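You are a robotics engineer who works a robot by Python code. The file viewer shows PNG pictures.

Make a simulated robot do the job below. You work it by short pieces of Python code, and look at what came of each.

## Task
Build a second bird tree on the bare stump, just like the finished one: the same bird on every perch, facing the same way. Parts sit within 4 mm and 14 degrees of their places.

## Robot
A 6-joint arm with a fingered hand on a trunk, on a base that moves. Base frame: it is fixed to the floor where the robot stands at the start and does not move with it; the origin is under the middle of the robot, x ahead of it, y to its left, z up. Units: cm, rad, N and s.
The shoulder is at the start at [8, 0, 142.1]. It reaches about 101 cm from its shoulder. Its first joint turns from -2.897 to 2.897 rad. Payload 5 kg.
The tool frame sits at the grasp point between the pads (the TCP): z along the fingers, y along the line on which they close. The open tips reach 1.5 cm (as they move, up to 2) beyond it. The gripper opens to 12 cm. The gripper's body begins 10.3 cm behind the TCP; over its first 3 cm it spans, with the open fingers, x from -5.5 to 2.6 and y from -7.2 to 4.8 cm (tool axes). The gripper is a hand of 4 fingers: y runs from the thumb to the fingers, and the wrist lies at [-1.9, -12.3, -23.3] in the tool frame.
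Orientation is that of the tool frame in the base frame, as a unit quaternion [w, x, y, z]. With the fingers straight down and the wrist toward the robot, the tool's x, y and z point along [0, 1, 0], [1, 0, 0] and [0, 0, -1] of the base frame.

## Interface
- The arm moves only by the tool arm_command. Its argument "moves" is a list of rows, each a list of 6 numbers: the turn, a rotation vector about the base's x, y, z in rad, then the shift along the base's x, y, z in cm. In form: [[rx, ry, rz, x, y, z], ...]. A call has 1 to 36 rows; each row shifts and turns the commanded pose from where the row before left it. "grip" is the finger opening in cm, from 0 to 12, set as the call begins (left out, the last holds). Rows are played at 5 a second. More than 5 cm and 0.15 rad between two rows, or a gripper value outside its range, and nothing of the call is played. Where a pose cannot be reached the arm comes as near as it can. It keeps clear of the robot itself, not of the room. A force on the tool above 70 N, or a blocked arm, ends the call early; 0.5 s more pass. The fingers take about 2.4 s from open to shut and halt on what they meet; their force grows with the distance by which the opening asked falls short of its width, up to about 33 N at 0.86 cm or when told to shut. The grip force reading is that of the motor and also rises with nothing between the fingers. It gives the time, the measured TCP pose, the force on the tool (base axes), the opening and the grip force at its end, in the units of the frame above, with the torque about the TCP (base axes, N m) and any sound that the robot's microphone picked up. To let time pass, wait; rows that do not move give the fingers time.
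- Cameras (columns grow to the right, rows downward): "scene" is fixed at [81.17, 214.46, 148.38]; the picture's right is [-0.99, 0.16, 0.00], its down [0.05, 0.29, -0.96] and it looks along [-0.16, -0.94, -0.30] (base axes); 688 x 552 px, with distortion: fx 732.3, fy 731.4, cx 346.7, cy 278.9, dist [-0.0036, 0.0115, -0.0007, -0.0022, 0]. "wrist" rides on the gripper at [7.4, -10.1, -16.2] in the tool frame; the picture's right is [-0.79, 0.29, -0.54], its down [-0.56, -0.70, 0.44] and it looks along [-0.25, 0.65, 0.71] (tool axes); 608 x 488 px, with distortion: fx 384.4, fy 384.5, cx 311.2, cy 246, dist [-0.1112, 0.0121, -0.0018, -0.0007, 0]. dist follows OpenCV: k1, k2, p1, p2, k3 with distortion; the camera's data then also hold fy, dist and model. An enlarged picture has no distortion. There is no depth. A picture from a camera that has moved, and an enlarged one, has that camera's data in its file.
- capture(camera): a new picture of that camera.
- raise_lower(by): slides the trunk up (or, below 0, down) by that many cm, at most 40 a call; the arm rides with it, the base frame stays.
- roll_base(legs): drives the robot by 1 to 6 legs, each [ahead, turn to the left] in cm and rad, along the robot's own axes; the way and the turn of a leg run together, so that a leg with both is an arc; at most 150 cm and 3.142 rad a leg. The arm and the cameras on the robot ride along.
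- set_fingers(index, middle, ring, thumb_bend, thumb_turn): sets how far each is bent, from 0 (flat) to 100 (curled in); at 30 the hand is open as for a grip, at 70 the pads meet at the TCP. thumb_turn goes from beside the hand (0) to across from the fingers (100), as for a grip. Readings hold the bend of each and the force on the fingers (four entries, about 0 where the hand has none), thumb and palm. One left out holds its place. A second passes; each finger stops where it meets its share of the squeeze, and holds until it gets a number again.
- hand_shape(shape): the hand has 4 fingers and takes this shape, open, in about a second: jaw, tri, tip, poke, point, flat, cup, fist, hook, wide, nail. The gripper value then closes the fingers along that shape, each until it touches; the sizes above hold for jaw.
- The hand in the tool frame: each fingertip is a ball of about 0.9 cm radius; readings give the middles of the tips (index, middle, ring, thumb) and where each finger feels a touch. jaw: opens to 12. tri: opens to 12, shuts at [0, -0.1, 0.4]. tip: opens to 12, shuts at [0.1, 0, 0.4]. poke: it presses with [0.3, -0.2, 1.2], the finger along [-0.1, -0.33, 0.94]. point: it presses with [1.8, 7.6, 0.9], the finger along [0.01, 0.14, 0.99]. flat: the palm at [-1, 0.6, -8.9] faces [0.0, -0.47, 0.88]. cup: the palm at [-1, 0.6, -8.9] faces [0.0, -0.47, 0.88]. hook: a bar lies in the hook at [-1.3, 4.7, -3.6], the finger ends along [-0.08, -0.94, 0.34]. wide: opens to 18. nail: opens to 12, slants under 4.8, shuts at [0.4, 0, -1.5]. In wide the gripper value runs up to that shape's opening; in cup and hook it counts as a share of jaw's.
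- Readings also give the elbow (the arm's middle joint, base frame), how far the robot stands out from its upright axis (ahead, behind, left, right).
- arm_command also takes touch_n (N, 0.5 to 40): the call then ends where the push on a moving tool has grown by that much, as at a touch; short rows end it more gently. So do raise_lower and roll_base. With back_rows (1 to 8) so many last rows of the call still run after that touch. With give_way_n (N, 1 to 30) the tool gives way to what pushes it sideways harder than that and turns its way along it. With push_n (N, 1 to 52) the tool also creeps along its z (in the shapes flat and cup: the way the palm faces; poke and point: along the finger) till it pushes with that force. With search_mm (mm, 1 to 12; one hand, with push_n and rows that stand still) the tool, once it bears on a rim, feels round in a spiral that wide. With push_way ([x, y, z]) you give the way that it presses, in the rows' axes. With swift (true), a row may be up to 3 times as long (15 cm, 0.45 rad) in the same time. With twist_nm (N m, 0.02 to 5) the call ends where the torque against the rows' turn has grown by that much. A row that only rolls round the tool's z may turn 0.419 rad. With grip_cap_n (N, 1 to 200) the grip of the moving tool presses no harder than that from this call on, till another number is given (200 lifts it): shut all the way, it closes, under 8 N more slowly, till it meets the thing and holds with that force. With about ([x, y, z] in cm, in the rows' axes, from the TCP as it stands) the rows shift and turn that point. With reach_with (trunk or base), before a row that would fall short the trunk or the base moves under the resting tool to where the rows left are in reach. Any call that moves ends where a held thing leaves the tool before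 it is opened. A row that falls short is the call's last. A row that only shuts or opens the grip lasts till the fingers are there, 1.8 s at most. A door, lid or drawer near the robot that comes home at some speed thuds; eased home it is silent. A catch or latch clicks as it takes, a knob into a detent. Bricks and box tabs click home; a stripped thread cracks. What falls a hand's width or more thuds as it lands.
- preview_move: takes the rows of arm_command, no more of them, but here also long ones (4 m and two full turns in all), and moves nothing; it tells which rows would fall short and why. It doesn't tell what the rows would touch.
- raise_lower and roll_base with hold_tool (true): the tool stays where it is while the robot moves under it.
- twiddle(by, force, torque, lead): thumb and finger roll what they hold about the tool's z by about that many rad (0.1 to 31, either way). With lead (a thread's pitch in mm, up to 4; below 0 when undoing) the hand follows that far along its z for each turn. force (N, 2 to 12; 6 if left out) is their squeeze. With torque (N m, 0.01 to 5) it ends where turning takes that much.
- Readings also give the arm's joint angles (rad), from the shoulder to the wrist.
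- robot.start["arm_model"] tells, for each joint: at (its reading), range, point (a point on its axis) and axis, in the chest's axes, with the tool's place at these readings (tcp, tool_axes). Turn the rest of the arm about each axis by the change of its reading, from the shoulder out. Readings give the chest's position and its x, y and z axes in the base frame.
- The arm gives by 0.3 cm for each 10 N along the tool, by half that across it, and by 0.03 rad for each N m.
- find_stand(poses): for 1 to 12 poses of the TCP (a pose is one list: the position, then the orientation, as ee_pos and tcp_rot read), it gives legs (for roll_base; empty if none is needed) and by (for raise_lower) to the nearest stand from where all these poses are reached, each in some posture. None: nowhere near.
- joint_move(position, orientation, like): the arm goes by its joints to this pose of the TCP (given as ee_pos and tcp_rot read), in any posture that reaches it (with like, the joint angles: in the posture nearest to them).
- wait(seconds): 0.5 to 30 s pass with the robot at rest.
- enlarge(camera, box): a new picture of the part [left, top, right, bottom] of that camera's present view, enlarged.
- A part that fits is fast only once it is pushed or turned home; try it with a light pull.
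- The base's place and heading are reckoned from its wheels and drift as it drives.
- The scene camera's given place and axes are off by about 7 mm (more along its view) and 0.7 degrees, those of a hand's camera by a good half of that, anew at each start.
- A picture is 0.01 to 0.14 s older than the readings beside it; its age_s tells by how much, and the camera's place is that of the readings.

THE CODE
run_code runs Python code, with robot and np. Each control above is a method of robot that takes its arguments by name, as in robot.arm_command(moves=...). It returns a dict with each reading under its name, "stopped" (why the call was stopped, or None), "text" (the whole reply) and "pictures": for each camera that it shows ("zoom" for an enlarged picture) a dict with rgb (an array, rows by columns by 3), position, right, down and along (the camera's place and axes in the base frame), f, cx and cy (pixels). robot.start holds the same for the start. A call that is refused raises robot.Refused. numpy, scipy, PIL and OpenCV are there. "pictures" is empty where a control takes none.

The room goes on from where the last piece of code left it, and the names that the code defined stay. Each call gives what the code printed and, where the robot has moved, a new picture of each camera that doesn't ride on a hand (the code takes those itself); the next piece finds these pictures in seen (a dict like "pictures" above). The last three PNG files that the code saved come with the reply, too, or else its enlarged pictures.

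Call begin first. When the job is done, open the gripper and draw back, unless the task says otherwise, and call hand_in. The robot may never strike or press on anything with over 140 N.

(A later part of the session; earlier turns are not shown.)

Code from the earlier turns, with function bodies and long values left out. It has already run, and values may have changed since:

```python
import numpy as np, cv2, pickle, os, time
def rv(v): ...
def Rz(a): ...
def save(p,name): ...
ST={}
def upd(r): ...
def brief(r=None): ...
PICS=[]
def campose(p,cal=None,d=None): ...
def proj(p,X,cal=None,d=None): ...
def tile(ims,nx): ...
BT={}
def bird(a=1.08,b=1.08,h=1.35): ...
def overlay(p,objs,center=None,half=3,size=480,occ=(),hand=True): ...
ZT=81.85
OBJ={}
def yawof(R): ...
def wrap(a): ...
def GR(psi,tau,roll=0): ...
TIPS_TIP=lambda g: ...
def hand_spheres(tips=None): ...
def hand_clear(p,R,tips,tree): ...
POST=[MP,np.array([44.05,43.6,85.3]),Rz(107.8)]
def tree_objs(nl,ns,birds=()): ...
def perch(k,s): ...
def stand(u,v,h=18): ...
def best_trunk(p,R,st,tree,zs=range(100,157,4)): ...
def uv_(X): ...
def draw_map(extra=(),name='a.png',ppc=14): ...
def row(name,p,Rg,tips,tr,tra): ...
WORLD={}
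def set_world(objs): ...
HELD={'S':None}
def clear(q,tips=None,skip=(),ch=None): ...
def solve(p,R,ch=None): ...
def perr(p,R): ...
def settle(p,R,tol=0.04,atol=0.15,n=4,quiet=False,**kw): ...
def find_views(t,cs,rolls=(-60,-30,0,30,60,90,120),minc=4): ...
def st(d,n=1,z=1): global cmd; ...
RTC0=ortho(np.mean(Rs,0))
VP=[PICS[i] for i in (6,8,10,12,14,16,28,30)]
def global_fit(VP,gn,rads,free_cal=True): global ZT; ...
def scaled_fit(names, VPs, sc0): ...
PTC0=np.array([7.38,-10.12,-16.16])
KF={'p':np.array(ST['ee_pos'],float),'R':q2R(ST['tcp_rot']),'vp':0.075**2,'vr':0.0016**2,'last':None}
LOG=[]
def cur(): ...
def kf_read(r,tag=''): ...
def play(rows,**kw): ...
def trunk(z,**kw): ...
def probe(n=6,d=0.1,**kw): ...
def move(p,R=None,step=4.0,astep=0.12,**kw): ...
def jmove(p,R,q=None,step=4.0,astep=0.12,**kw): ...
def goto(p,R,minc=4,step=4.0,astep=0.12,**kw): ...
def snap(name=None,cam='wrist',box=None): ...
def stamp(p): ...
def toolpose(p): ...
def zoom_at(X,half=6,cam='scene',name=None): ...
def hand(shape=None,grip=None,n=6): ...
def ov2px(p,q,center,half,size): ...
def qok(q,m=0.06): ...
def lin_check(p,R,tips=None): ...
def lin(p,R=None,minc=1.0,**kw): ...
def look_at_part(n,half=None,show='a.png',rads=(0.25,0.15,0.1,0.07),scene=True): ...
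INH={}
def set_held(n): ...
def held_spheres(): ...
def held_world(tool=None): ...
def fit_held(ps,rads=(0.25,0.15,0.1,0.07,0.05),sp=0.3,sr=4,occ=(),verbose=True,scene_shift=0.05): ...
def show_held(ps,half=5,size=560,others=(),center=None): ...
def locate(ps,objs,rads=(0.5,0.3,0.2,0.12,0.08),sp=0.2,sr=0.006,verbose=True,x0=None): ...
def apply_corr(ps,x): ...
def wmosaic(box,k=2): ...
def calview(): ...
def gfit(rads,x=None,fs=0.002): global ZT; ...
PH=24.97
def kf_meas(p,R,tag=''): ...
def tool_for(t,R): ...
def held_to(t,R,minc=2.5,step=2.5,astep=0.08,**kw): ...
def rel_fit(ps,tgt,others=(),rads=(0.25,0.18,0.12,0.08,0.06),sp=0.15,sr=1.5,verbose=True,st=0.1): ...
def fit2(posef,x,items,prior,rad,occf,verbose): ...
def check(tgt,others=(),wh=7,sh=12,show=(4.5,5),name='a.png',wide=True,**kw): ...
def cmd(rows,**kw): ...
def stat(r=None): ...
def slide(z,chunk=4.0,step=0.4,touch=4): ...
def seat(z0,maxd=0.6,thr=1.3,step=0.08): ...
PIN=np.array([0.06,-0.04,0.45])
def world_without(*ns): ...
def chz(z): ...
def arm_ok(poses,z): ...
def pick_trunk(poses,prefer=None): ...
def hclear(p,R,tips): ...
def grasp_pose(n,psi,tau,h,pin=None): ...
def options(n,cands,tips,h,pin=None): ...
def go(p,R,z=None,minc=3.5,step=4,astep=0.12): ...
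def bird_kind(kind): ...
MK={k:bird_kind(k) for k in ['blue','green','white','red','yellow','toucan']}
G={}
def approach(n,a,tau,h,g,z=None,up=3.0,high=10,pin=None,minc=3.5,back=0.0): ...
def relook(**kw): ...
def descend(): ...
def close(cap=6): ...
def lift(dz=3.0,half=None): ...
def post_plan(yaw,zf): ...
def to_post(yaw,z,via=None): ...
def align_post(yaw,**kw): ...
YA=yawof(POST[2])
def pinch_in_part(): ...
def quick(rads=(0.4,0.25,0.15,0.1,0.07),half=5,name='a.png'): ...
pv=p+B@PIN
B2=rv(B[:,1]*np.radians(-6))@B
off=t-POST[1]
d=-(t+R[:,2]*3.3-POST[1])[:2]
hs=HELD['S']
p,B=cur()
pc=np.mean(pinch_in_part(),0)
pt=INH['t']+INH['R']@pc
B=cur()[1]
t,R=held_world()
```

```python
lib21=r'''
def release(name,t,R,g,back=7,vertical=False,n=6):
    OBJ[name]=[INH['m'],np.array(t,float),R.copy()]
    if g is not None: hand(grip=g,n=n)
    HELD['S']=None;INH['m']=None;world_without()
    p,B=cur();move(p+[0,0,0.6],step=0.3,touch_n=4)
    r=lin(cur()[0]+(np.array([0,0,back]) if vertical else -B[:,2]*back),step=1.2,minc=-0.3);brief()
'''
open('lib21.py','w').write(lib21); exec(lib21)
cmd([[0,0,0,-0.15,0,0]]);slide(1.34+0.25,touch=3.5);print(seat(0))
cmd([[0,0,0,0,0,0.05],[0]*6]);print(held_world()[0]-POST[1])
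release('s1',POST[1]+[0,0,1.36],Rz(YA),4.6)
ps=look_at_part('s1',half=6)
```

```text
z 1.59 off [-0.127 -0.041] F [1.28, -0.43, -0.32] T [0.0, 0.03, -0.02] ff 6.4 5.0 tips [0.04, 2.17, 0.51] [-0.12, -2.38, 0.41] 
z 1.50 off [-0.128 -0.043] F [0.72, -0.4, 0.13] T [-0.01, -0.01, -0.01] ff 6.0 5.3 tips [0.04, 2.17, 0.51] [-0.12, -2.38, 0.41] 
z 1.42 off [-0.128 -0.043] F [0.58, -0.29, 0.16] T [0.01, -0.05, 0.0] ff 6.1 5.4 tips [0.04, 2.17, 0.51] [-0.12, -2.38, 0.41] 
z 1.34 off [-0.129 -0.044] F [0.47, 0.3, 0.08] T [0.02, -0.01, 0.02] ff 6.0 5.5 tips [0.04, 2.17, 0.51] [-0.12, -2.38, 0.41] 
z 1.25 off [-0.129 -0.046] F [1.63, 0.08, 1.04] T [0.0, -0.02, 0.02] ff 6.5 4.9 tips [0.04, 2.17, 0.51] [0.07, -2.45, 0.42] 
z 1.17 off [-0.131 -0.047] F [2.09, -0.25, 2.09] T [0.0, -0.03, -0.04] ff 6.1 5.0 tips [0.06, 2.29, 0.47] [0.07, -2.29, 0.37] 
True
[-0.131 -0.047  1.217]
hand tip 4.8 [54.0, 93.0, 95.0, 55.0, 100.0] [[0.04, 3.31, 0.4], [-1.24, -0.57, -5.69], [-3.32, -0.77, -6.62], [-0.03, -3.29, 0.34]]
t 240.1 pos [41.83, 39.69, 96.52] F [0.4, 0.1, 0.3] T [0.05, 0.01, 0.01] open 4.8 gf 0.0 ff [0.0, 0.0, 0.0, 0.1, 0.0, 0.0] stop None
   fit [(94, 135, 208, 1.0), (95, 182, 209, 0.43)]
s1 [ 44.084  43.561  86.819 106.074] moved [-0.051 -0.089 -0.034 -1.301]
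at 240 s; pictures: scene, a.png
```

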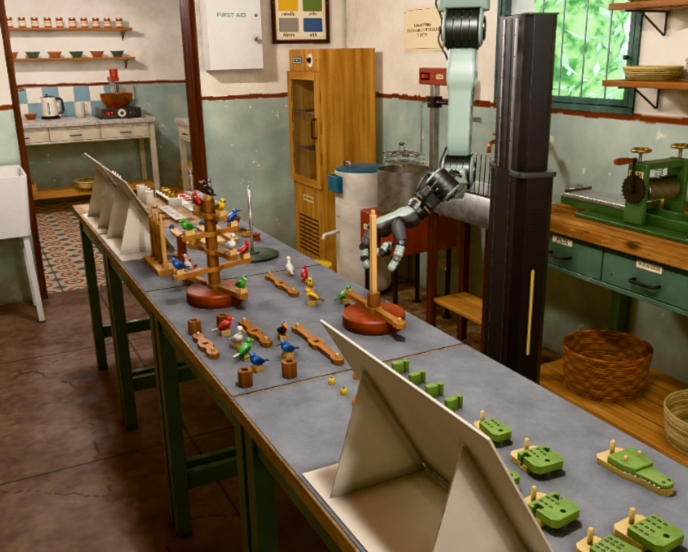

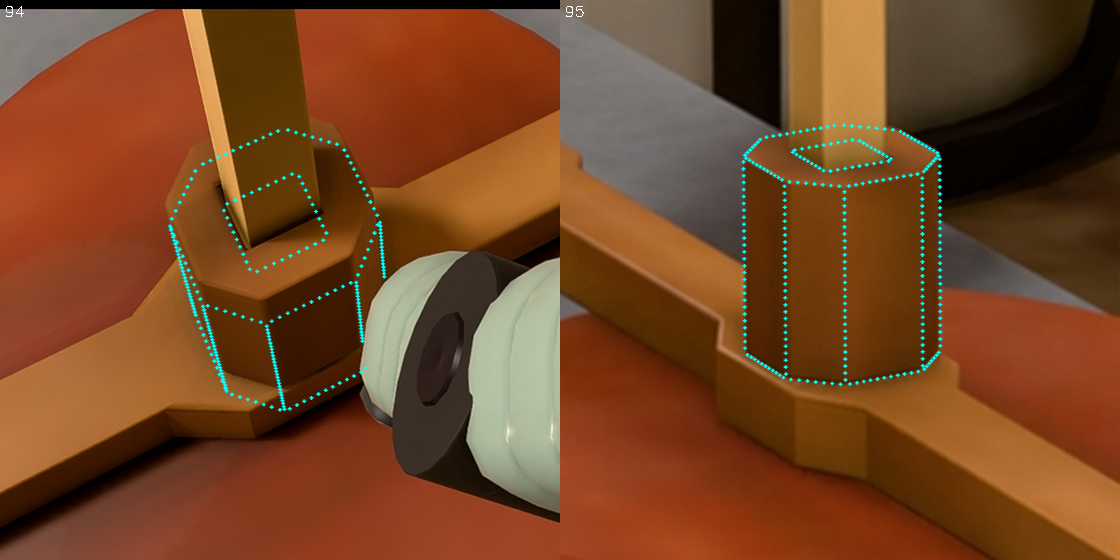

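```python
for l in LOG[-16:]: print(l[0],l[1],l[2],np.degrees(l[3]),round(l[4],3))
KF['vp']+=0.3**2;KF['vr']+=0.003**2;probe(8)
w=snap();w2=zoom_at(OBJ['s1'][1],9,'wrist');x=locate([w,w2],[POST,OBJ['s1'],OBJ['L1']])
```

```text
218.6 cmd [ 0.218 -0.027 -0.265] [-0.058 -0.149 -0.051] 0.011
218.6 pic [ 0.129 -0.07  -0.187] [-0.014 -0.15  -0.077] 0.011
220.0 cmd [0.283 0.007 0.183] [ 0.158 -0.218 -0.013] 0.009
221.9 cmd [ 0.207 -0.351  0.021] [ 0.039 -0.143  0.193] 0.011
221.9 pic [-0.001 -0.146 -0.085] [ 0.082 -0.238  0.102] 0.011
225.7 cmd [ 0.213 -0.157  0.085] [ 0.048 -0.313  0.046] 0.039
225.7 pic [ 0.256 -0.046 -0.055] [ 0.099 -0.238 -0.012] 0.035
226.2 cmd [-0.027 -0.033 -0.055] [-0.208  0.041  0.149] 0.009
228.1 cmd [-0.147 -0.013 -0.253] [-0.198  0.039  0.141] 0.01
229.4 cmd [-0.055 -0.083 -0.309] [-0.187  0.037  0.134] 0.01
232.0 cmd [-0.034 -0.041 -0.244] [-0.177  0.035  0.127] 0.011
233.3 cmd [-0.003 -0.08  -0.249] [-0.112 -0.062  0.104] 0.011
234.6 cmd [-0.103 -0.029 -0.224] [-0.106 -0.058  0.099] 0.012
238.4 cmd [-0.031 -0.088 -0.28 ] [-0.156  0.04   0.109] 0.013
240.1 cmd [-0.128 -0.091 -0.188] [-0.146  0.037  0.102] 0.019
240.1 pic [-0.082  0.029 -0.066] [-0.036 -0.015  0.085] 0.019
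   fit [(96, 456, 520, 0.28), (96, 203, 257, 1.27), (96, 303, 340, 0.28), (97, 202, 269, 0.38), (97, 148, 257, 1.79), (97, 211, 253, 0.39)]
tool correction [-0.071  0.07   0.195] [ 0.048 -0.051  0.041]
at 245 s; pictures: scene, 452_zoom.png
```

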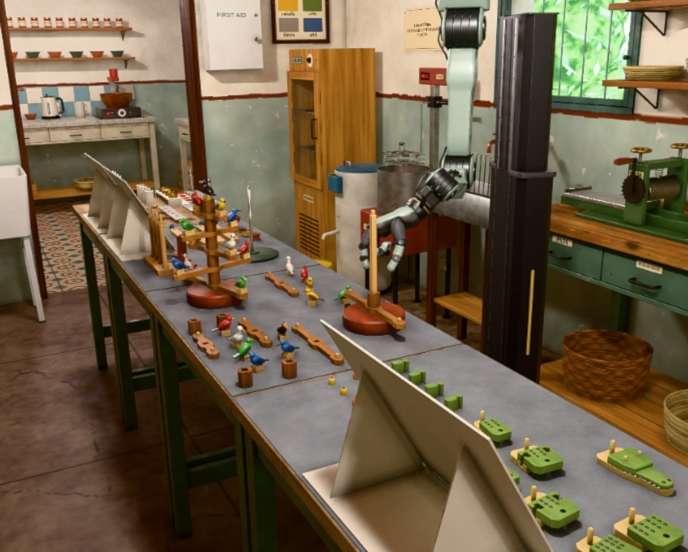

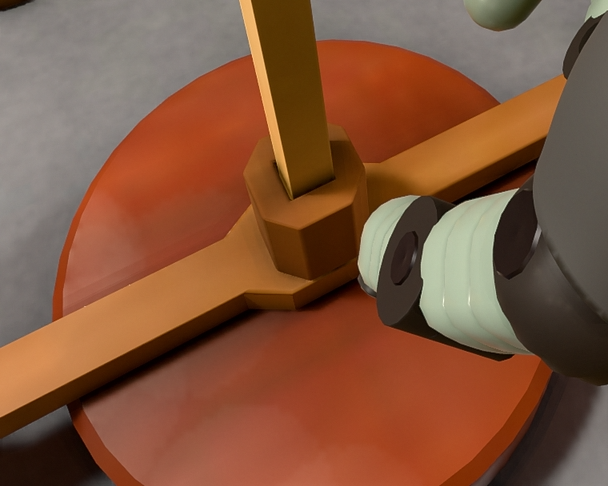

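```python
def tipov(p,half=3.6,size=520):
    a,B=toolpose(p);T=np.array(p['st']['fingertips'])[[0,3]]@B.T+a;cc=T.mean(0)
    im=overlay(p,[],center=cc,half=half,size=size);c,R=campose(p);uv=proj(p,cc)[0];k=size/2/(half*p['f']/((cc-c)@R[:,2]))
    for X in T:
        v=(X-c)/np.linalg.norm(X-c);e1=np.cross(v,[0,0,1.]);e1/=np.linalg.norm(e1);e2=np.cross(v,e1)
        for th in np.linspace(0,2*np.pi,40): 
            q=(proj(p,X+0.9*(e1*np.cos(th)+e2*np.sin(th)))[0]-uv)*k+size/2;cv2.circle(im,(int(q[0]),int(q[1])),1,(255,0,255),-1)
    return im
save(tile([tipov(PICS[i]) for i in (35,61,89,36,62,90)],3),'a.png')
```

```text
at 245 s; pictures: a.png
```

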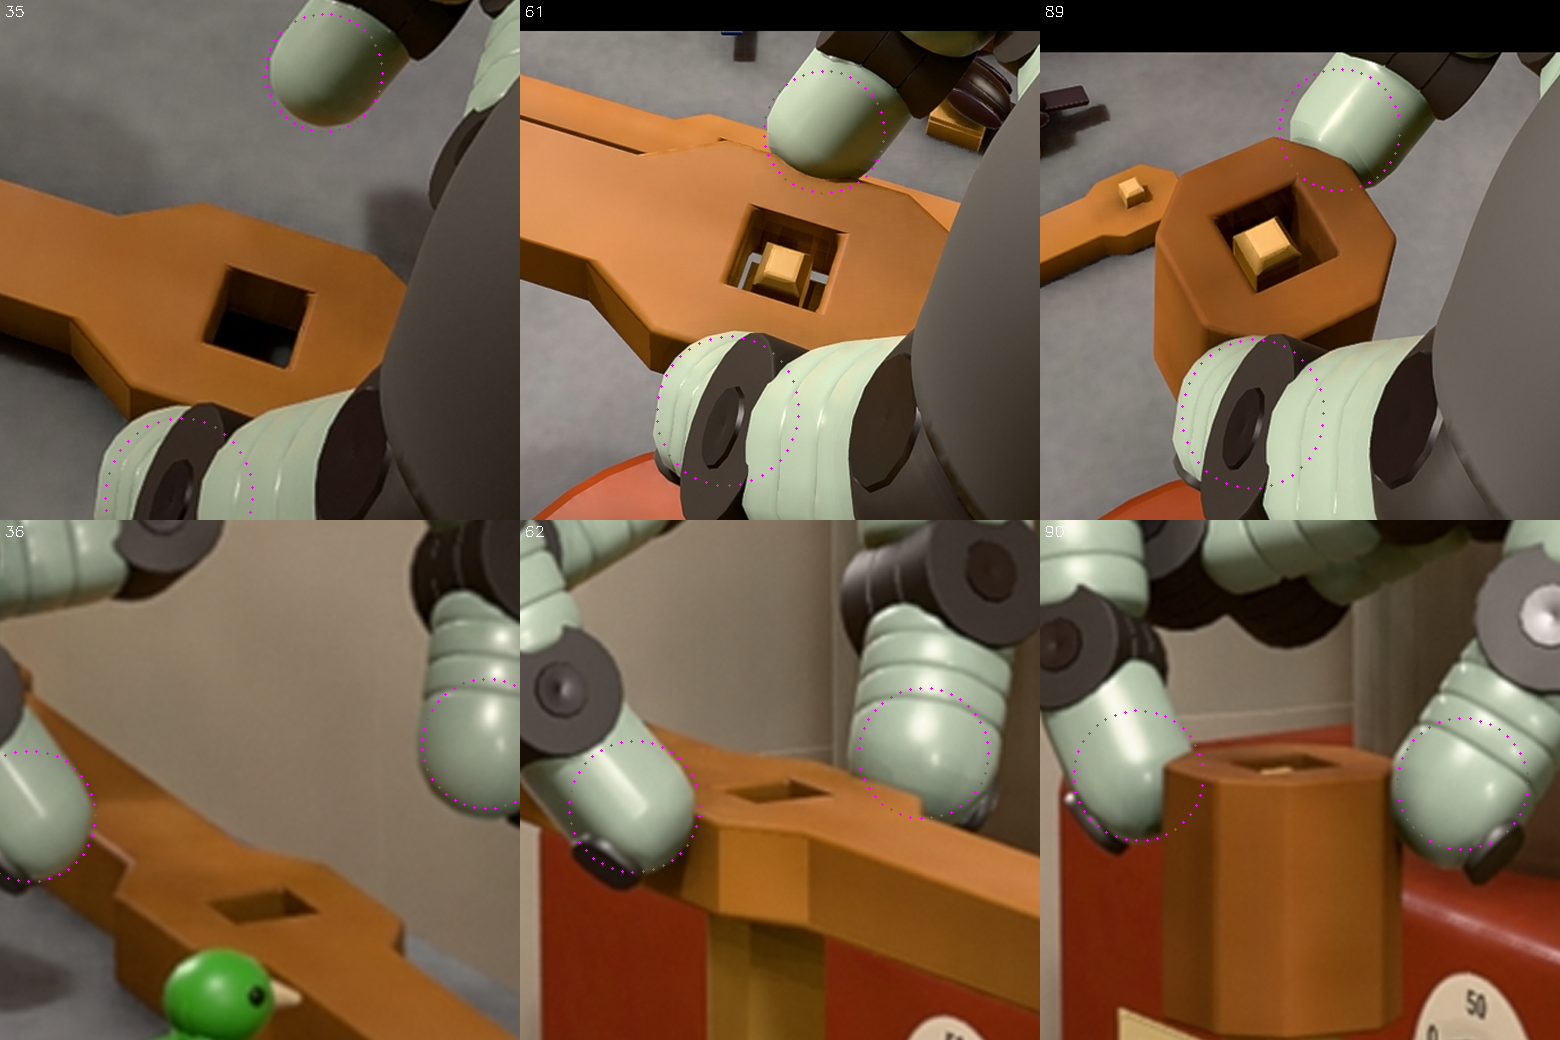

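```python
OBJ['s1'][1]=POST[1]+[0,0,1.38];OBJ['s1'][2]=Rz(YA)
lin(cur()[0]-cur()[1][:,2]*5,step=2,minc=1)
TT={}
for sh in ['jaw','tri']:
    upd(robot.hand_shape(shape=sh))
    for g in (5,3.2,1.8,0.6):
        cmd([[0]*6]*(12 if g==5 else 5),grip=g);TT[sh,g]=np.array(ST['fingertips']);print(sh,g,ST['opening'],ST['bend'],ST['fingertips'])
```

```text
jaw 5 5.01 [53.0, 53.0, 53.0, 54.0, 100.0] [[0.75, 3.41, 0.45], [-1.52, 3.42, 0.53], [-3.46, 3.49, -0.04], [0.06, -3.48, 0.46]]
jaw 3.2 3.23 [59.0, 60.0, 60.0, 59.0, 100.0] [[0.79, 2.54, 0.5], [-1.41, 2.48, 0.5], [-3.6, 2.52, 0.04], [0.02, -2.59, 0.42]]
jaw 1.8 1.65 [64.0, 64.0, 64.0, 65.0, 100.0] [[0.69, 1.79, 0.47], [-1.44, 1.89, 0.49], [-3.64, 1.77, -0.01], [-0.07, -1.85, 0.38]]
jaw 0.6 0.58 [69.0, 68.0, 68.0, 68.0, 100.0] [[0.72, 1.17, 0.37], [-1.39, 1.19, 0.47], [-3.59, 1.22, -0.01], [0.03, -1.32, 0.47]]
tri 5 5.02 [53.0, 53.0, 95.0, 53.0, 100.0] [[1.1, 3.39, 0.56], [-1.18, 3.4, 0.38], [-3.23, -0.82, -6.58], [-0.07, -3.52, 0.4]]
tri 3.2 3.32 [59.0, 59.0, 95.0, 58.0, 100.0] [[1.05, 2.52, 0.51], [-1.1, 2.64, 0.49], [-3.23, -0.82, -6.58], [0.04, -2.57, 0.32]]
tri 1.8 1.58 [64.0, 64.0, 95.0, 65.0, 100.0] [[1.12, 1.68, 0.47], [-1.12, 1.73, 0.53], [-3.23, -0.82, -6.58], [-0.04, -1.88, 0.39]]
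tri 0.6 0.64 [67.0, 68.0, 95.0, 67.0, 100.0] [[1.06, 1.17, 0.46], [-1.15, 1.22, 0.4], [-3.23, -0.82, -6.58], [0.02, -1.22, 0.34]]
at 266 s; pictures: scene
```

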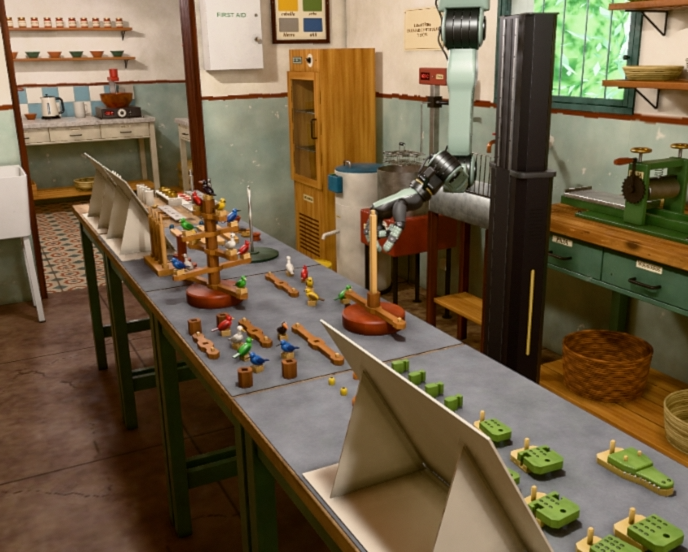

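```python
TIPS_TRI=lambda g:[[1.08,g/2+0.88,0.5],[-1.13,g/2+0.9,0.47],[-3.25,-0.82,-6.55],[0,-g/2-0.95,0.37]]
TIPS_JAW=lambda g:[[0.75,g/2+0.9,0.48],[-1.43,g/2+0.9,0.5],[-3.58,g/2+0.92,0.0],[0,-g/2-0.97,0.41]]
PTRI=np.array([-0.02,-0.04,0.44]);PJAW=np.array([-0.34,-0.04,0.45])
options('green2',[(0,0)],TIPS_TRI(3.6),1.2,PTRI)
options('white2',[(180,0)],TIPS_JAW(3.6),1.2,PJAW)
options('red2',[(180,0)],TIPS_JAW(3.4),1.2,PJAW)
options('red2',[(0,0)],TIPS_TRI(3.4),1.2,PTRI)
hand(grip=3.6,n=6)
ps=approach('green2',0,0,1.2,3.6,z=148,up=3.0,high=12,pin=PTRI)
```

```text
green2 a 0 psi 199 tau 0 hand (-0.91, 'L1') [-1.2  4.4 -3.2] trunk (154, 15.2, 0.33)
white2 a 180 psi 98 tau 0 hand (1.02, 'L3') [ 0.8  3.7 -0.8] trunk (154, 18.3, np.float64(0.43))
red2 a 180 psi 77 tau 0 hand (-0.2, 'white2') [-3.6  3.  -0.4] trunk (154, 19.7, np.float64(0.32))
red2 a 0 psi 257 tau 0 hand (2.17, 'white2') [ 0.1 -3.6 -1.2] trunk None
hand tri 3.65 [58.0, 58.0, 95.0, 58.0, 100.0] [[1.18, 2.73, 0.4], [-1.05, 2.68, 0.35], [-3.23, -0.82, -6.58], [-0.07, -2.83, 0.31]]
way down (-0.26010182521267267, 'parts')
Traceback (most recent call last):
  File "code64", line 10, in <module>
    ps=approach('green2',0,0,1.2,3.6,z=148,up=3.0,high=12,pin=PTRI)
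RuntimeError: line too close (-0.26010182521267267, 'parts')
at 276 s; pictures: scene
```

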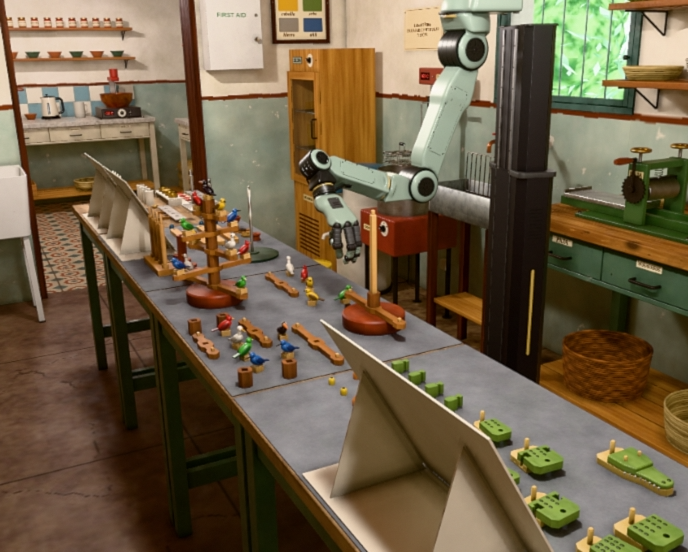

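```python
world_without('green2');m,t,R=OBJ['green2'];y=yawof(R)
print(uv_(t),uv_(OBJ['L1'][1]-OBJ['L1'][2][:,0]*14.6))
for psi,tau,h,dx,g in [(y,0,2.5,-0.2,3.0),(y,0,2.8,0,3.0),(y,-10,2.6,-0.1,3.0),(y,-20,2.6,-0.1,3.0),(y,0,4.0,0.8,2.4),(y+180,40,1.45,0,3.0),(y+180,30,2.5,-0.2,3.0),(y+180,15,2.5,-0.2,3.0),(y+180,0,2.5,-0.2,3.0)]:
    Rg=GR(psi,tau);p=t+R[:,0]*dx+[0,0,h]-Rg@PIN
    world_without('green2');a=min(hclear(p+[0,0,dz],Rg,TIPS_TIP(g))[:2] for dz in (0,1,2,4,6));b=hclear(p,Rg,TIPS_TIP(g));tr=pick_trunk([(p,Rg),(p+[0,0,8],Rg)])
    set_world([OBJ['green2']]);S=hand_spheres(TIPS_TIP(g)).copy();S[:,:3]=S[:,:3]@Rg.T+p;d=(WORLD['tree'].query(S[:,:3])[0]-S[:,3]).min()
    print('psi %.0f tau %d h %.1f'%(psi%360,tau,h),a,b,tr,'own %.2f'%d)
world_without()
```

```text
[[53.833  9.22  81.868]] [[55.385 13.369 85.516]]
psi 199 tau 0 h 2.5 (0.19, 'L1') (0.19, 'L1', array([ 0.4,  3.9, -2.2])) (154, 16.0, 0.32) own 0.32
psi 199 tau 0 h 2.8 (0.41, 'L1') (0.41, 'L1', array([ 0.4,  3.9, -2.2])) (154, 16.2, 0.31) own 0.36
psi 199 tau -10 h 2.6 (0.61, 'L1') (0.61, 'L1', array([ 0.4,  3.9, -2.2])) (151, 17.3, 0.36) own 0.33
psi 199 tau -20 h 2.6 (0.85, 'L1') (0.85, 'L1', array([ 0.3,  3.4, -0.8])) (148, 17.8, np.float64(0.4)) own 0.33
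psi 199 tau 0 h 4.0 (1.47, 'L1') (1.47, 'L1', array([ 0.3,  3.2, -1.2])) (155.7, 17.0, 0.32) own 0.43
psi 19 tau 40 h 1.4 (1.11, 'L1') (1.18, 'L1', array([ 0.1, -3.8, -1.7])) (148, 13.2, np.float64(0.34)) own 0.51
psi 19 tau 30 h 2.5 (0.73, 'L1') (0.73, 'L1', array([ 0.1, -3.8, -1.7])) (151, 10.6, 0.31) own 0.31
psi 19 tau 15 h 2.5 (0.3, 'L1') (0.3, 'L1', array([ 0.1, -3.9, -2.2])) (155.7, 5.7, 0.25) own 0.31
psi 19 tau 0 h 2.5 (-0.22, 'L1') (-0.22, 'L1', array([ 0.1, -3.9, -2.2])) (155.7, 1.4, 0.11) own 0.31
at 276 s; pictures: none, as the robot has not moved
```

```python
upd(robot.hand_shape(shape='tip'));hand(grip=3.3,n=14)
pinb=PIN+GR(y,-15).T@(R[:,0]*0.15)
G.update(n='green2',a=0,tau=-15,h=2.55,pin=pinb,up=3.0)
p,Rg=grasp_pose('green2',y,-15,2.55,pinb);world_without('green2')
lin(p+[0,0,8],Rg,step=2,minc=1);lin(p+[0,0,3],Rg,step=1,minc=0.5);probe(6)
ps=relook();print(hclear(p,Rg,ST['fingertips']))
```

```text
hand tip 3.36 [59.0, 93.0, 95.0, 59.0, 100.0] [[0.08, 2.46, 0.54], [-1.13, -0.43, -5.58], [-3.23, -0.82, -6.58], [-0.04, -2.69, 0.25]]
   fit [(98, 97, 109, 1.18), (99, 81, 81, 0.72)]
green2 [  48.395   25.346   81.819 -159.6  ] moved [ 0.045 -0.058 -0.049  1.455]
(0.62, 'L1', array([ 0.2,  3.5, -0.8]))
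at 289 s; pictures: scene, a.png
```

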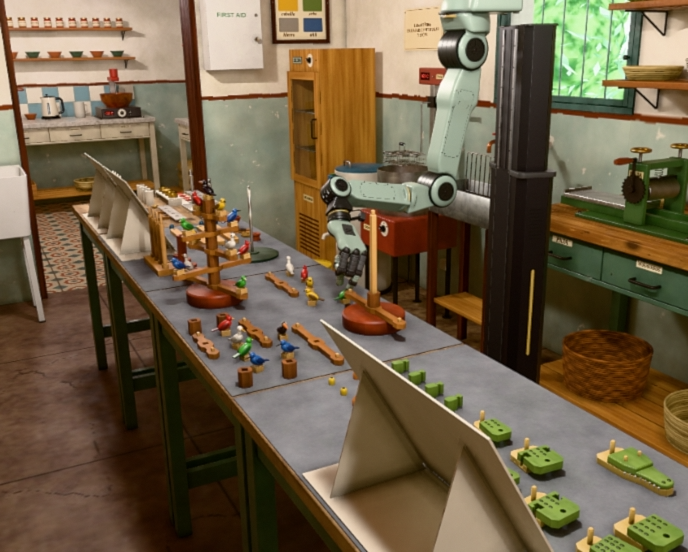

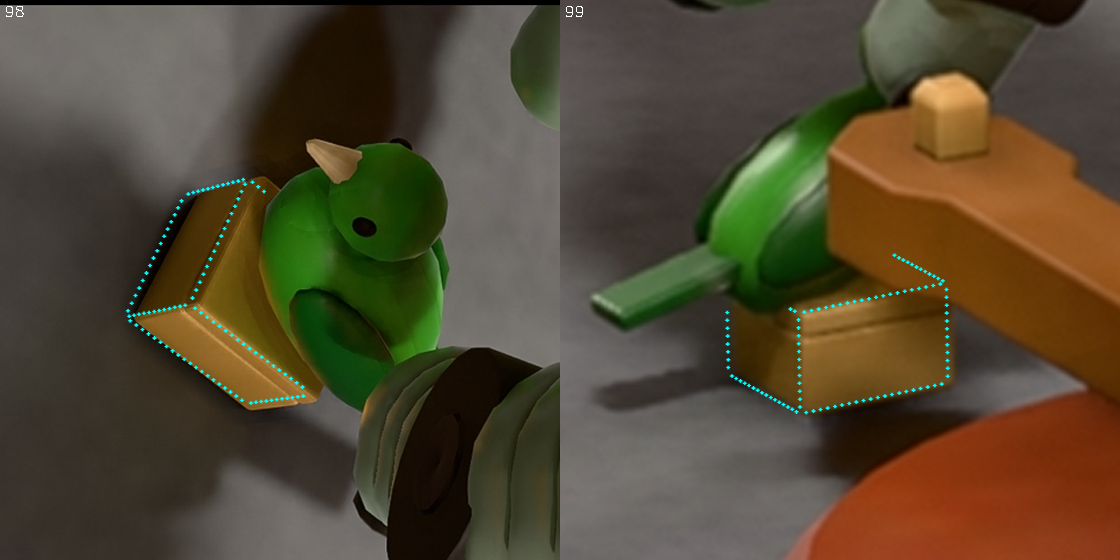

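```python
lib22=r'''
def part_fit(n,ps,others=(),rads=(0.3,0.2,0.14,0.09,0.06),scale=False,sp=0.25,sy=3,verbose=True,apply=True,sz=0.03):
    """x: part x,y,z,yaw; tool shift(3), turn(3); scale(3)"""
    m,t0,R0=OBJ[n];y0=yawof(R0);a,B=toolpose([p for p in ps if p['cam']=='wrist'][0]);rod=lambda v:cv2.Rodrigues(np.array(v,float))[0]
    items=[(p,m,None) for p in ps]+[(p,o[0],o) for p in ps for o in others if p['cam']=='wrist']
    occ=[o for k,o in OBJ.items() if k!=n and (np.linalg.norm(o[1]-t0)<22 or k=='post')]
    def posef(x,k):
        p,_,o=items[k];D=rod(x[7:10])
        t,R=(t0+x[:3],rod([0,0,np.radians(x[3])])@R0@np.diag(1+x[10:13])) if o is None else o[1:]
        return (a+D.T@(t-a-x[4:7]),D.T@R) if p['cam']=='wrist' else (t,R)
    x=np.zeros(13)
    for rad in rads:
        x=fit2(posef,x,[i[:2] for i in items],lambda x:2*np.r_[x[:2]/sp,x[2]/sz,x[3]/sy,x[4:7]/0.12,x[7:10]/0.0015,x[10:]/(0.1 if scale else 1e-4)],rad,lambda k:[o for o in occ if o is not items[k][2]],verbose and rad==rads[-1])
    if verbose: print(n,'moved',x[:4],'tool',x[4:7],np.degrees(x[7:10]),*(['scale',x[10:]] if scale else []))
    if apply:
        OBJ[n][1]=t0+x[:3];OBJ[n][2]=Rz(y0+x[3])
        for p in ps:
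            p['tool']=(a+x[4:7],rod(x[7:10])@B)
            if p['cam']=='wrist': p['_raw']=(p['tool'][0]+p['tool'][1]@PTC0,p['tool'][1]@RTC0)
        KF['p']=KF['p']+x[4:7];KF['R']=rod(x[7:10])@KF['R'];KF['vp']=0.008**2;KF['vr']=min(KF['vr'],0.0004**2)
    return x
def look_at_part(n,half=None,show='a.png',others=(),**kw):
    m,t,R=OBJ[n];half=half or (9 if n[0]=='L' else 4.5);cc=t+[0,0,1.3]
    ps=[zoom_at(cc,half,'wrist'),zoom_at(cc,half)]+([snap()] if len(others) else [])
    part_fit(n,ps,others,**kw)
    if show: save(tile([overlay(p,[OBJ[n]],center=cc,half=half*.8,size=560,occ=list(OBJ.values())) for p in ps[:2]],2),show)
    return ps
def kf_loose(): KF['vp']+=0.15**2;KF['vr']+=0.002**2
'''
open('lib22.py','w').write(lib22); exec(lib22)
OBJ['green2'][1][2]=ZT;OBJ['green2'][2]=Rz(-161.2)
x=part_fit('green2',ps,scale=True,apply=False);print(np.array([1.1,.92,1.36])*(1+x[10:]))
for n in BT:
    if n in('white2','red2'): continue
    x=scaled_fit([n],VP,[1,1,1]);print(n,np.array([1.1,.92,1.36])*x[:3],x[3])
```

```text
fit [(98, 109, 109, 0.43), (99, 79, 79, 0.25)]
green2 moved [-0.048  0.119 -0.011 -1.527] tool [-0.13   0.068 -0.029] [0.014 0.025 0.002] scale [-0.009  0.056  0.027]
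[1.09  0.971 1.397]
blue1 [1.095 0.953 1.359] -0.07326252971244646
blue2 [1.081 0.934 1.381] -0.06875535586063472
green1 [1.111 0.981 1.376] -0.05306473860331933
white1 [1.096 1.009 1.34 ] -0.04843356396666096
red1 [1.107 0.967 1.377] -0.032901791633313984
toucan [1.046 0.93  1.478] -0.1444868788297065
yellow1 [1.091 0.873 1.386] -0.05320151572828478
green2 [1.092 0.903 1.385] -0.05081433645637532
yellow2 [0.831 0.932 1.331] 0.05962158905233708
at 289 s; pictures: none, as the robot has not moved
```

```python
def remake_birds(a,b,h):
    for k,m in MK.items():
        mm=bird(a,b,h);m.P,m.D,m.T=mm.P,mm.D,mm.T
remake_birds(1.1,0.97,1.39)
part_fit('green2',ps)
r=descend()
if not r['stopped']:
    close(4);set_held('green2');del OBJ['green2'];world_without()
    cmd([[0,0,0,0,0,0.2]]*2+[[0]*6]*2);brief();print(ST['fingertips'],ST.get('touch'));quick();print(pinch_in_part())
```

```text
fit [(98, 112, 112, 0.52), (99, 79, 80, 0.25)]
green2 moved [-0.05   0.12  -0.009 -1.426] tool [-0.149  0.049 -0.006] [0.015 0.02  0.002]
hand clearance (0.48, 'L1', array([ 0.3,  4. , -2.2]))
t 291.7 pos [48.45, 25.46, 84.88] F [0.9, -0.8, 0.0] T [-0.04, -0.01, 0.0] open 3.36 gf 0.0 ff [0.1, 0.0, 0.0, 0.0, 0.0, 0.0] stop None
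t 294.7 pos [48.45, 25.46, 84.91] F [-0.3, -0.1, 0.2] T [0.02, -0.03, 0.03] open 1.37 gf 3.9 ff [4.4, 0.1, 0.0, 0.1, 4.4, 0.0] stop None
[[0.27, 1.45, 0.53], [-1.16, -0.46, -6.39], [-3.25, -0.72, -7.43], [0.01, -1.78, 0.44]] [[0.07, 0.92, 0.38], None, None, [0.05, -1.02, 0.5]]
t 295.7 pos [48.47, 25.56, 85.3] F [-0.1, -0.5, 0.0] T [0.03, -0.02, -0.01] open 1.37 gf 4.3 ff [4.3, 0.1, 0.0, 0.1, 4.3, 0.1] stop None
[[0.27, 1.45, 0.53], [-1.16, -0.46, -6.39], [-3.25, -0.72, -7.43], [0.01, -1.78, 0.44]] [[0.1, 0.93, 0.36], None, None, [0.13, -1.01, 0.39]]
   fit [(100, 85, 85, 0.63), (101, 62, 67, 0.57)]
held: change [-0.074  0.273 -0.126 -6.322 -6.968  3.023] scene shift [-0.091  0.023 -0.022] | in tool [0.669 0.353 2.766] | world [48.384 25.887 82.415] yaw -164.32 tilt [-4.663 -8.568]
[array([-0.206, -0.871,  2.376]), array([-0.239,  1.059,  2.572])]
at 296 s; pictures: scene, a.png
```

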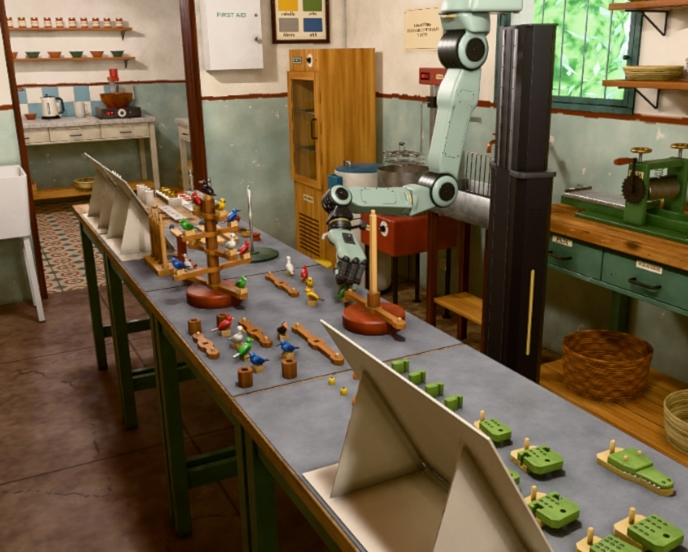

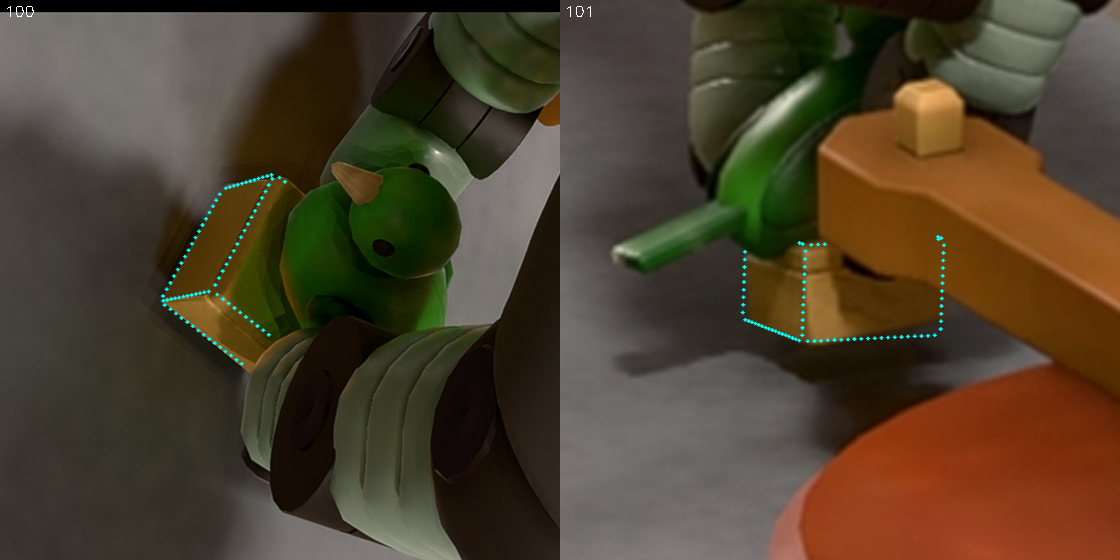

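```python
d=Rz(18)@np.array([-2.5,-6.0,0])
cmd([np.r_[0,0,0,d*0.15]]+[np.r_[0,0,0,d*0.85/4]]*4+[[0]*6]);quick(name=None);print(pinch_in_part())
t,R=held_world();pc=np.mean(pinch_in_part(),0);pw=t+R@pc;dz=ZT+pc[2]-pw[2];print('down by',dz)
r=cmd([[0,0,0,0,0,dz/3]]*3+[[0]*6]*3,touch_n=3);brief();quick()
```

```text
fit [(102, 86, 87, 0.77), (103, 61, 61, 0.55)]
held: change [-0.039  0.08   0.128 -0.504  0.141  2.501] scene shift [-0.085  0.021 -0.022] | in tool [0.627 0.448 2.893] | world [47.904 19.511 82.295] yaw -166.72 tilt [-4.552 -9.431]
[array([-0.222, -0.801,  2.512]), array([-0.245,  1.082,  2.637])]
down by -0.39073054626589965
t 298.5 pos [47.91, 19.02, 84.91] F [0.7, 0.7, 1.4] T [0.01, 0.0, -0.01] open 1.19 gf 4.1 ff [4.0, 0.0, 0.0, 0.1, 3.9, 0.0] stop None
   fit [(104, 84, 87, 0.62), (105, 54, 54, 0.43)]
held: change [-0.006 -0.034 -0.016 -3.992  0.177  1.454] scene shift [-0.096  0.02  -0.013] | in tool [0.62  0.485 2.864] | world [47.893 19.538 81.932] yaw -167.55 tilt [ -3.209 -13.301]
at 299 s; pictures: scene, a.png
```

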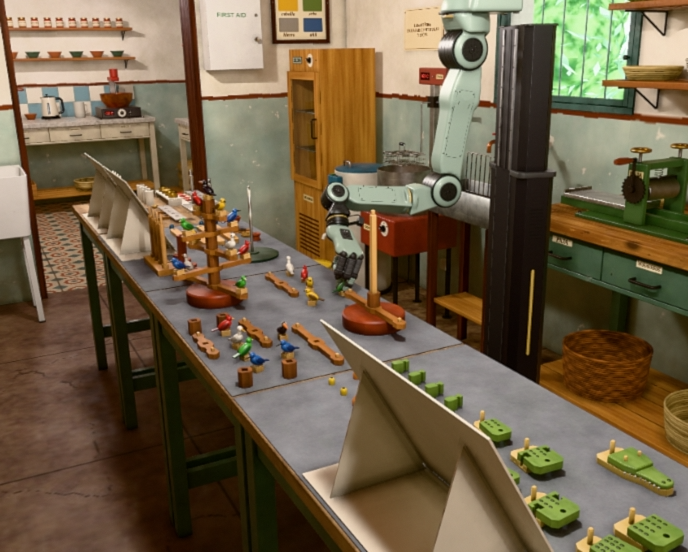

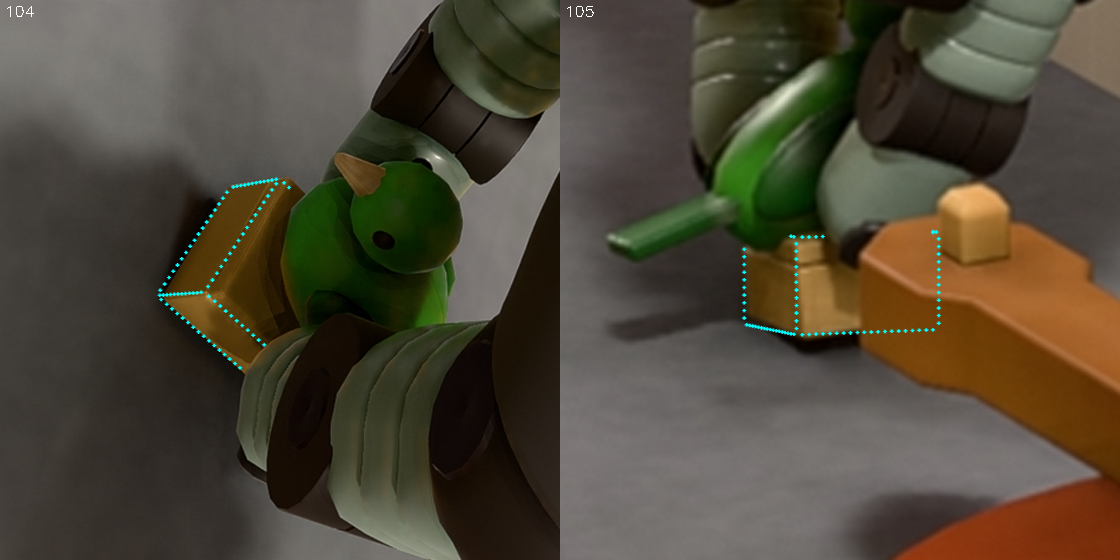

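```python
cmd([[0,0,0,0.05,0.2,-0.01]]*2+[[0]*6]*2);brief();t,R=held_world()
hand(grip=3.6,n=8)
pw=cur()[0]+cur()[1]@PIN;y=yawof(R);OBJ['green2']=[MK['green'],np.r_[(pw+Rz(y)[:,0]*0.2)[:2],ZT],Rz(y)];HELD['S']=None;INH['m']=None;world_without()
cmd([[0,0,0,0,0,0.8]]*4+[[0]*6]);kf_loose();probe(4)
ps=look_at_part('green2',rads=(0.5,0.35,0.25,0.15,0.1,0.07),sp=0.5,sy=8)
```

```text
t 299.4 pos [48.06, 19.4, 85.0] F [-0.2, -1.0, 0.5] T [0.02, 0.0, 0.0] open 1.19 gf 4.1 ff [3.9, 0.0, 0.0, 0.0, 4.0, 0.0] stop None
hand tip 3.71 [57.0, 93.0, 95.0, 58.0, 100.0] [[0.05, 2.66, 0.45], [-1.06, -0.38, -5.49], [-3.31, -0.79, -6.53], [-0.03, -2.91, 0.39]]
   fit [(106, 112, 112, 0.53), (107, 70, 105, 0.28)]
green2 moved [-0.128  0.402  0.009  0.05 ] tool [-0.123 -0.052  0.003] [ 0.017  0.023 -0.001]
at 306 s; pictures: scene, a.png
```

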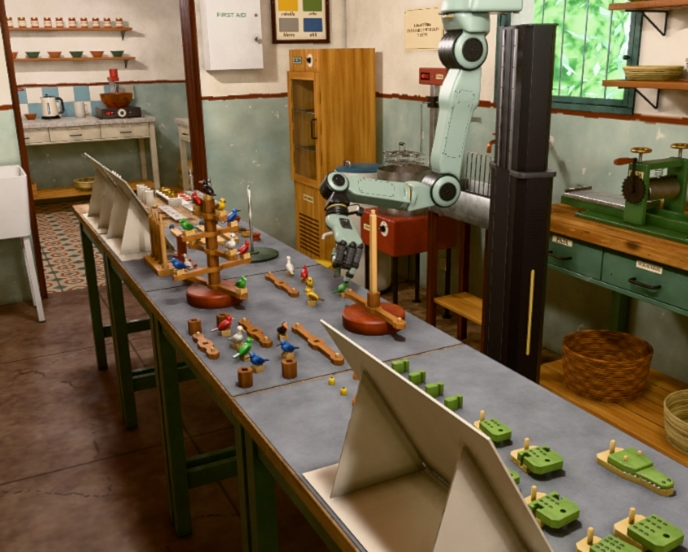

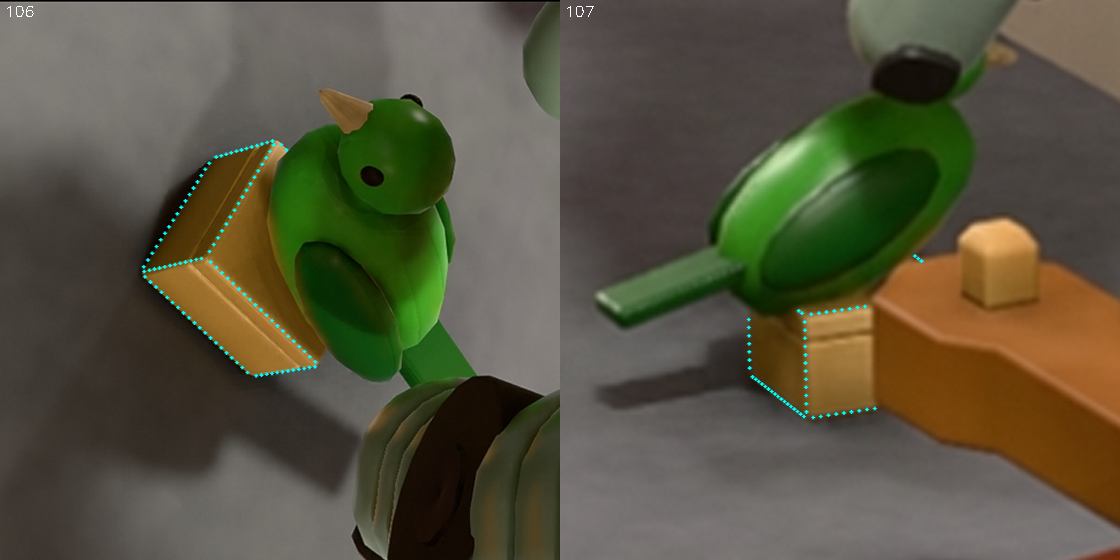

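```python
lin(cur()[0]+[0,0,7],step=2,minc=0.2)
upd(robot.hand_shape(shape='tri'));hand(grip=3.6,n=14)
options('green2',[(0,0)],TIPS_TRI(3.6),1.2,PTRI)
kf_loose();ps=approach('green2',0,0,1.2,3.6,up=3.5,high=12,pin=PTRI)
```

```text
hand tri 3.53 [58.0, 58.0, 95.0, 58.0, 100.0] [[1.11, 2.77, 0.45], [-1.19, 2.58, 0.53], [-3.38, -0.75, -6.5], [-0.01, -2.78, 0.43]]
green2 a 0 psi 193 tau 0 hand (4.14, 'L1') [-1.2  4.6 -3.7] trunk (155.7, 15.5, 0.34)
way down (3.7401082976276343, 'table')
   fit [(108, 83, 85, 0.52), (109, 66, 105, 0.32)]
green2 moved [-0.005  0.019 -0.006 -0.016] tool [-0.146  0.072 -0.062] [0.015 0.008 0.   ]
at 317 s; pictures: scene, a.png
```

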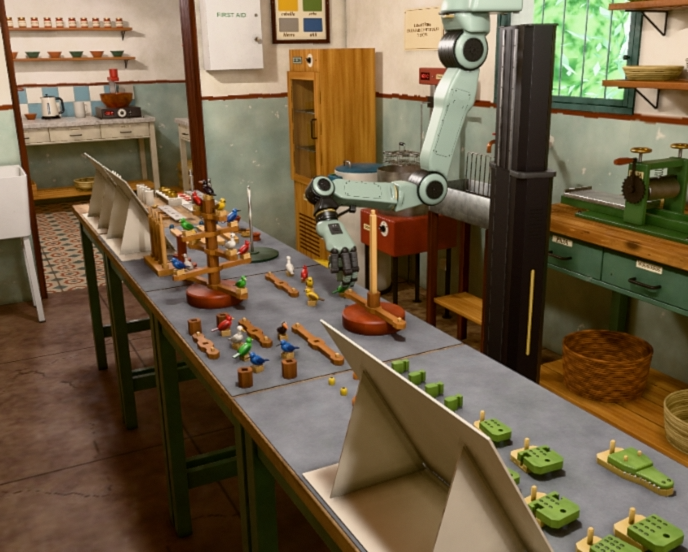

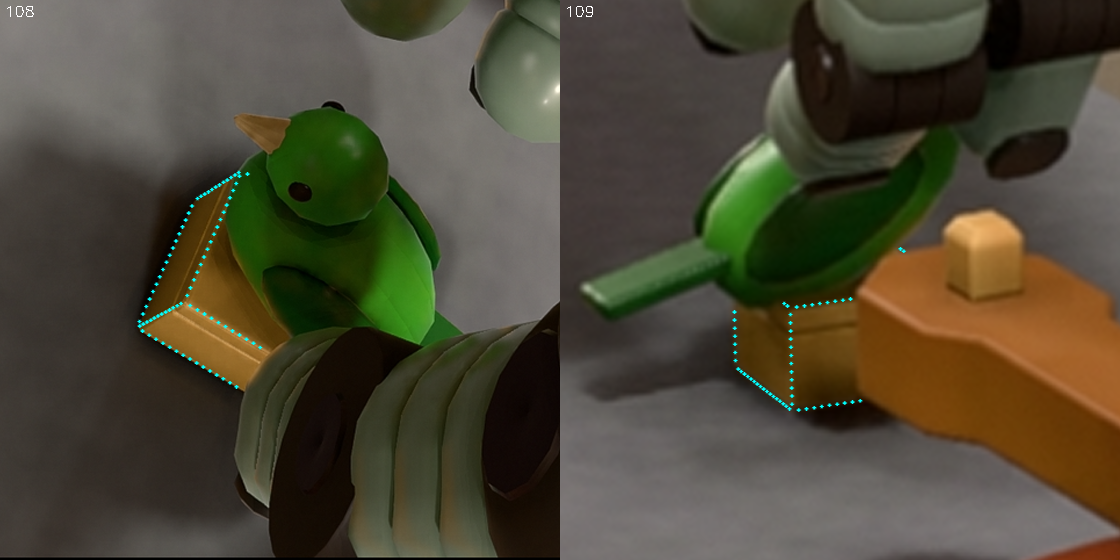

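```python
r=descend();print(r['finger forces'],r.get('touch'))
if not r['stopped']:
    r=cmd([[0]*6]*12,grip=0,grip_cap_n=6);r=cmd([[0]*6]*4);brief();print(r['fingertips'],r.get('touch'))
    set_held('green2');del OBJ['green2'];world_without()
    cmd([[0,0,0,0,0,0.2]]*3+[[0]*6]*2);brief();print(ST['fingertips'],ST.get('touch'));quick(name='b.png');print(pinch_in_part())
    upd(robot.wait(seconds=6));brief();quick();print(pinch_in_part())
```

```text
hand clearance (4.16, 'L1', array([-1.2,  4.5, -3.7]))
t 319.3 pos [47.82, 19.78, 83.66] F [-0.7, -0.1, -0.4] T [-0.02, -0.01, 0.03] open 3.53 gf 0.1 ff [0.0, 0.0, 0.1, 0.1, 0.0, 0.0] stop None
[0.0, 0.0, 0.1, 0.1, 0.0, 0.0] None
t 323.6 pos [47.82, 19.77, 83.67] F [0.2, 0.2, 0.2] T [-0.01, 0.0, 0.0] open 1.69 gf 6.4 ff [2.7, 2.9, 0.0, 0.0, 5.5, 0.0] stop None
[[1.17, 1.58, 0.46], [-1.17, 1.43, 0.38], [-3.36, -0.46, -7.74], [0.11, -2.04, 0.21]] [[1.14, 0.93, 0.46], [-1.09, 0.79, 0.48], None, [-0.01, -1.24, 0.3]]
t 324.7 pos [47.82, 19.88, 84.07] F [0.2, 0.2, 0.7] T [0.01, 0.01, -0.06] open 1.69 gf 6.0 ff [2.7, 2.9, 0.0, 0.0, 5.6, 0.1] stop None
[[1.17, 1.58, 0.46], [-1.17, 1.43, 0.38], [-3.36, -0.46, -7.74], [0.11, -2.04, 0.21]] [[1.07, 0.93, 0.46], [-1.04, 0.76, 0.5], None, [0.05, -1.2, 0.23]]
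   fit [(110, 52, 53, 0.32), (111, 18, 33, 0.45)]
held: change [-0.092 -0.023  0.226 -5.956 -4.496  1.16 ] scene shift [-0.004  0.     0.001] | in tool [-0.189  0.04   1.86 ] | world [47.899 19.906 82.251] yaw -168.91 tilt [-3.176 -6.772]
[array([ 1.169, -1.01 ,  1.397]), array([0.083, 1.068, 1.763])]
t 330.7 pos [47.82, 19.88, 84.07] F [0.5, -0.2, 0.6] T [0.0, -0.01, 0.01] open 1.69 gf 6.7 ff [3.2, 2.5, 0.1, 0.0, 5.7, 0.1] stop None
   fit [(112, 50, 53, 0.36), (113, 16, 34, 0.36)]
held: change [-0.064  0.102  0.156  0.28   0.189  0.64 ] scene shift [-0.017  0.003 -0.002] | in tool [-0.251  0.137  2.017] | world [47.938 20.014 82.095] yaw -169.53 tilt [-3.126 -6.426]
[array([ 1.203, -0.945,  1.534]), array([0.1  , 1.221, 1.92 ])]
at 331 s; pictures: scene, b.png, a.png
```

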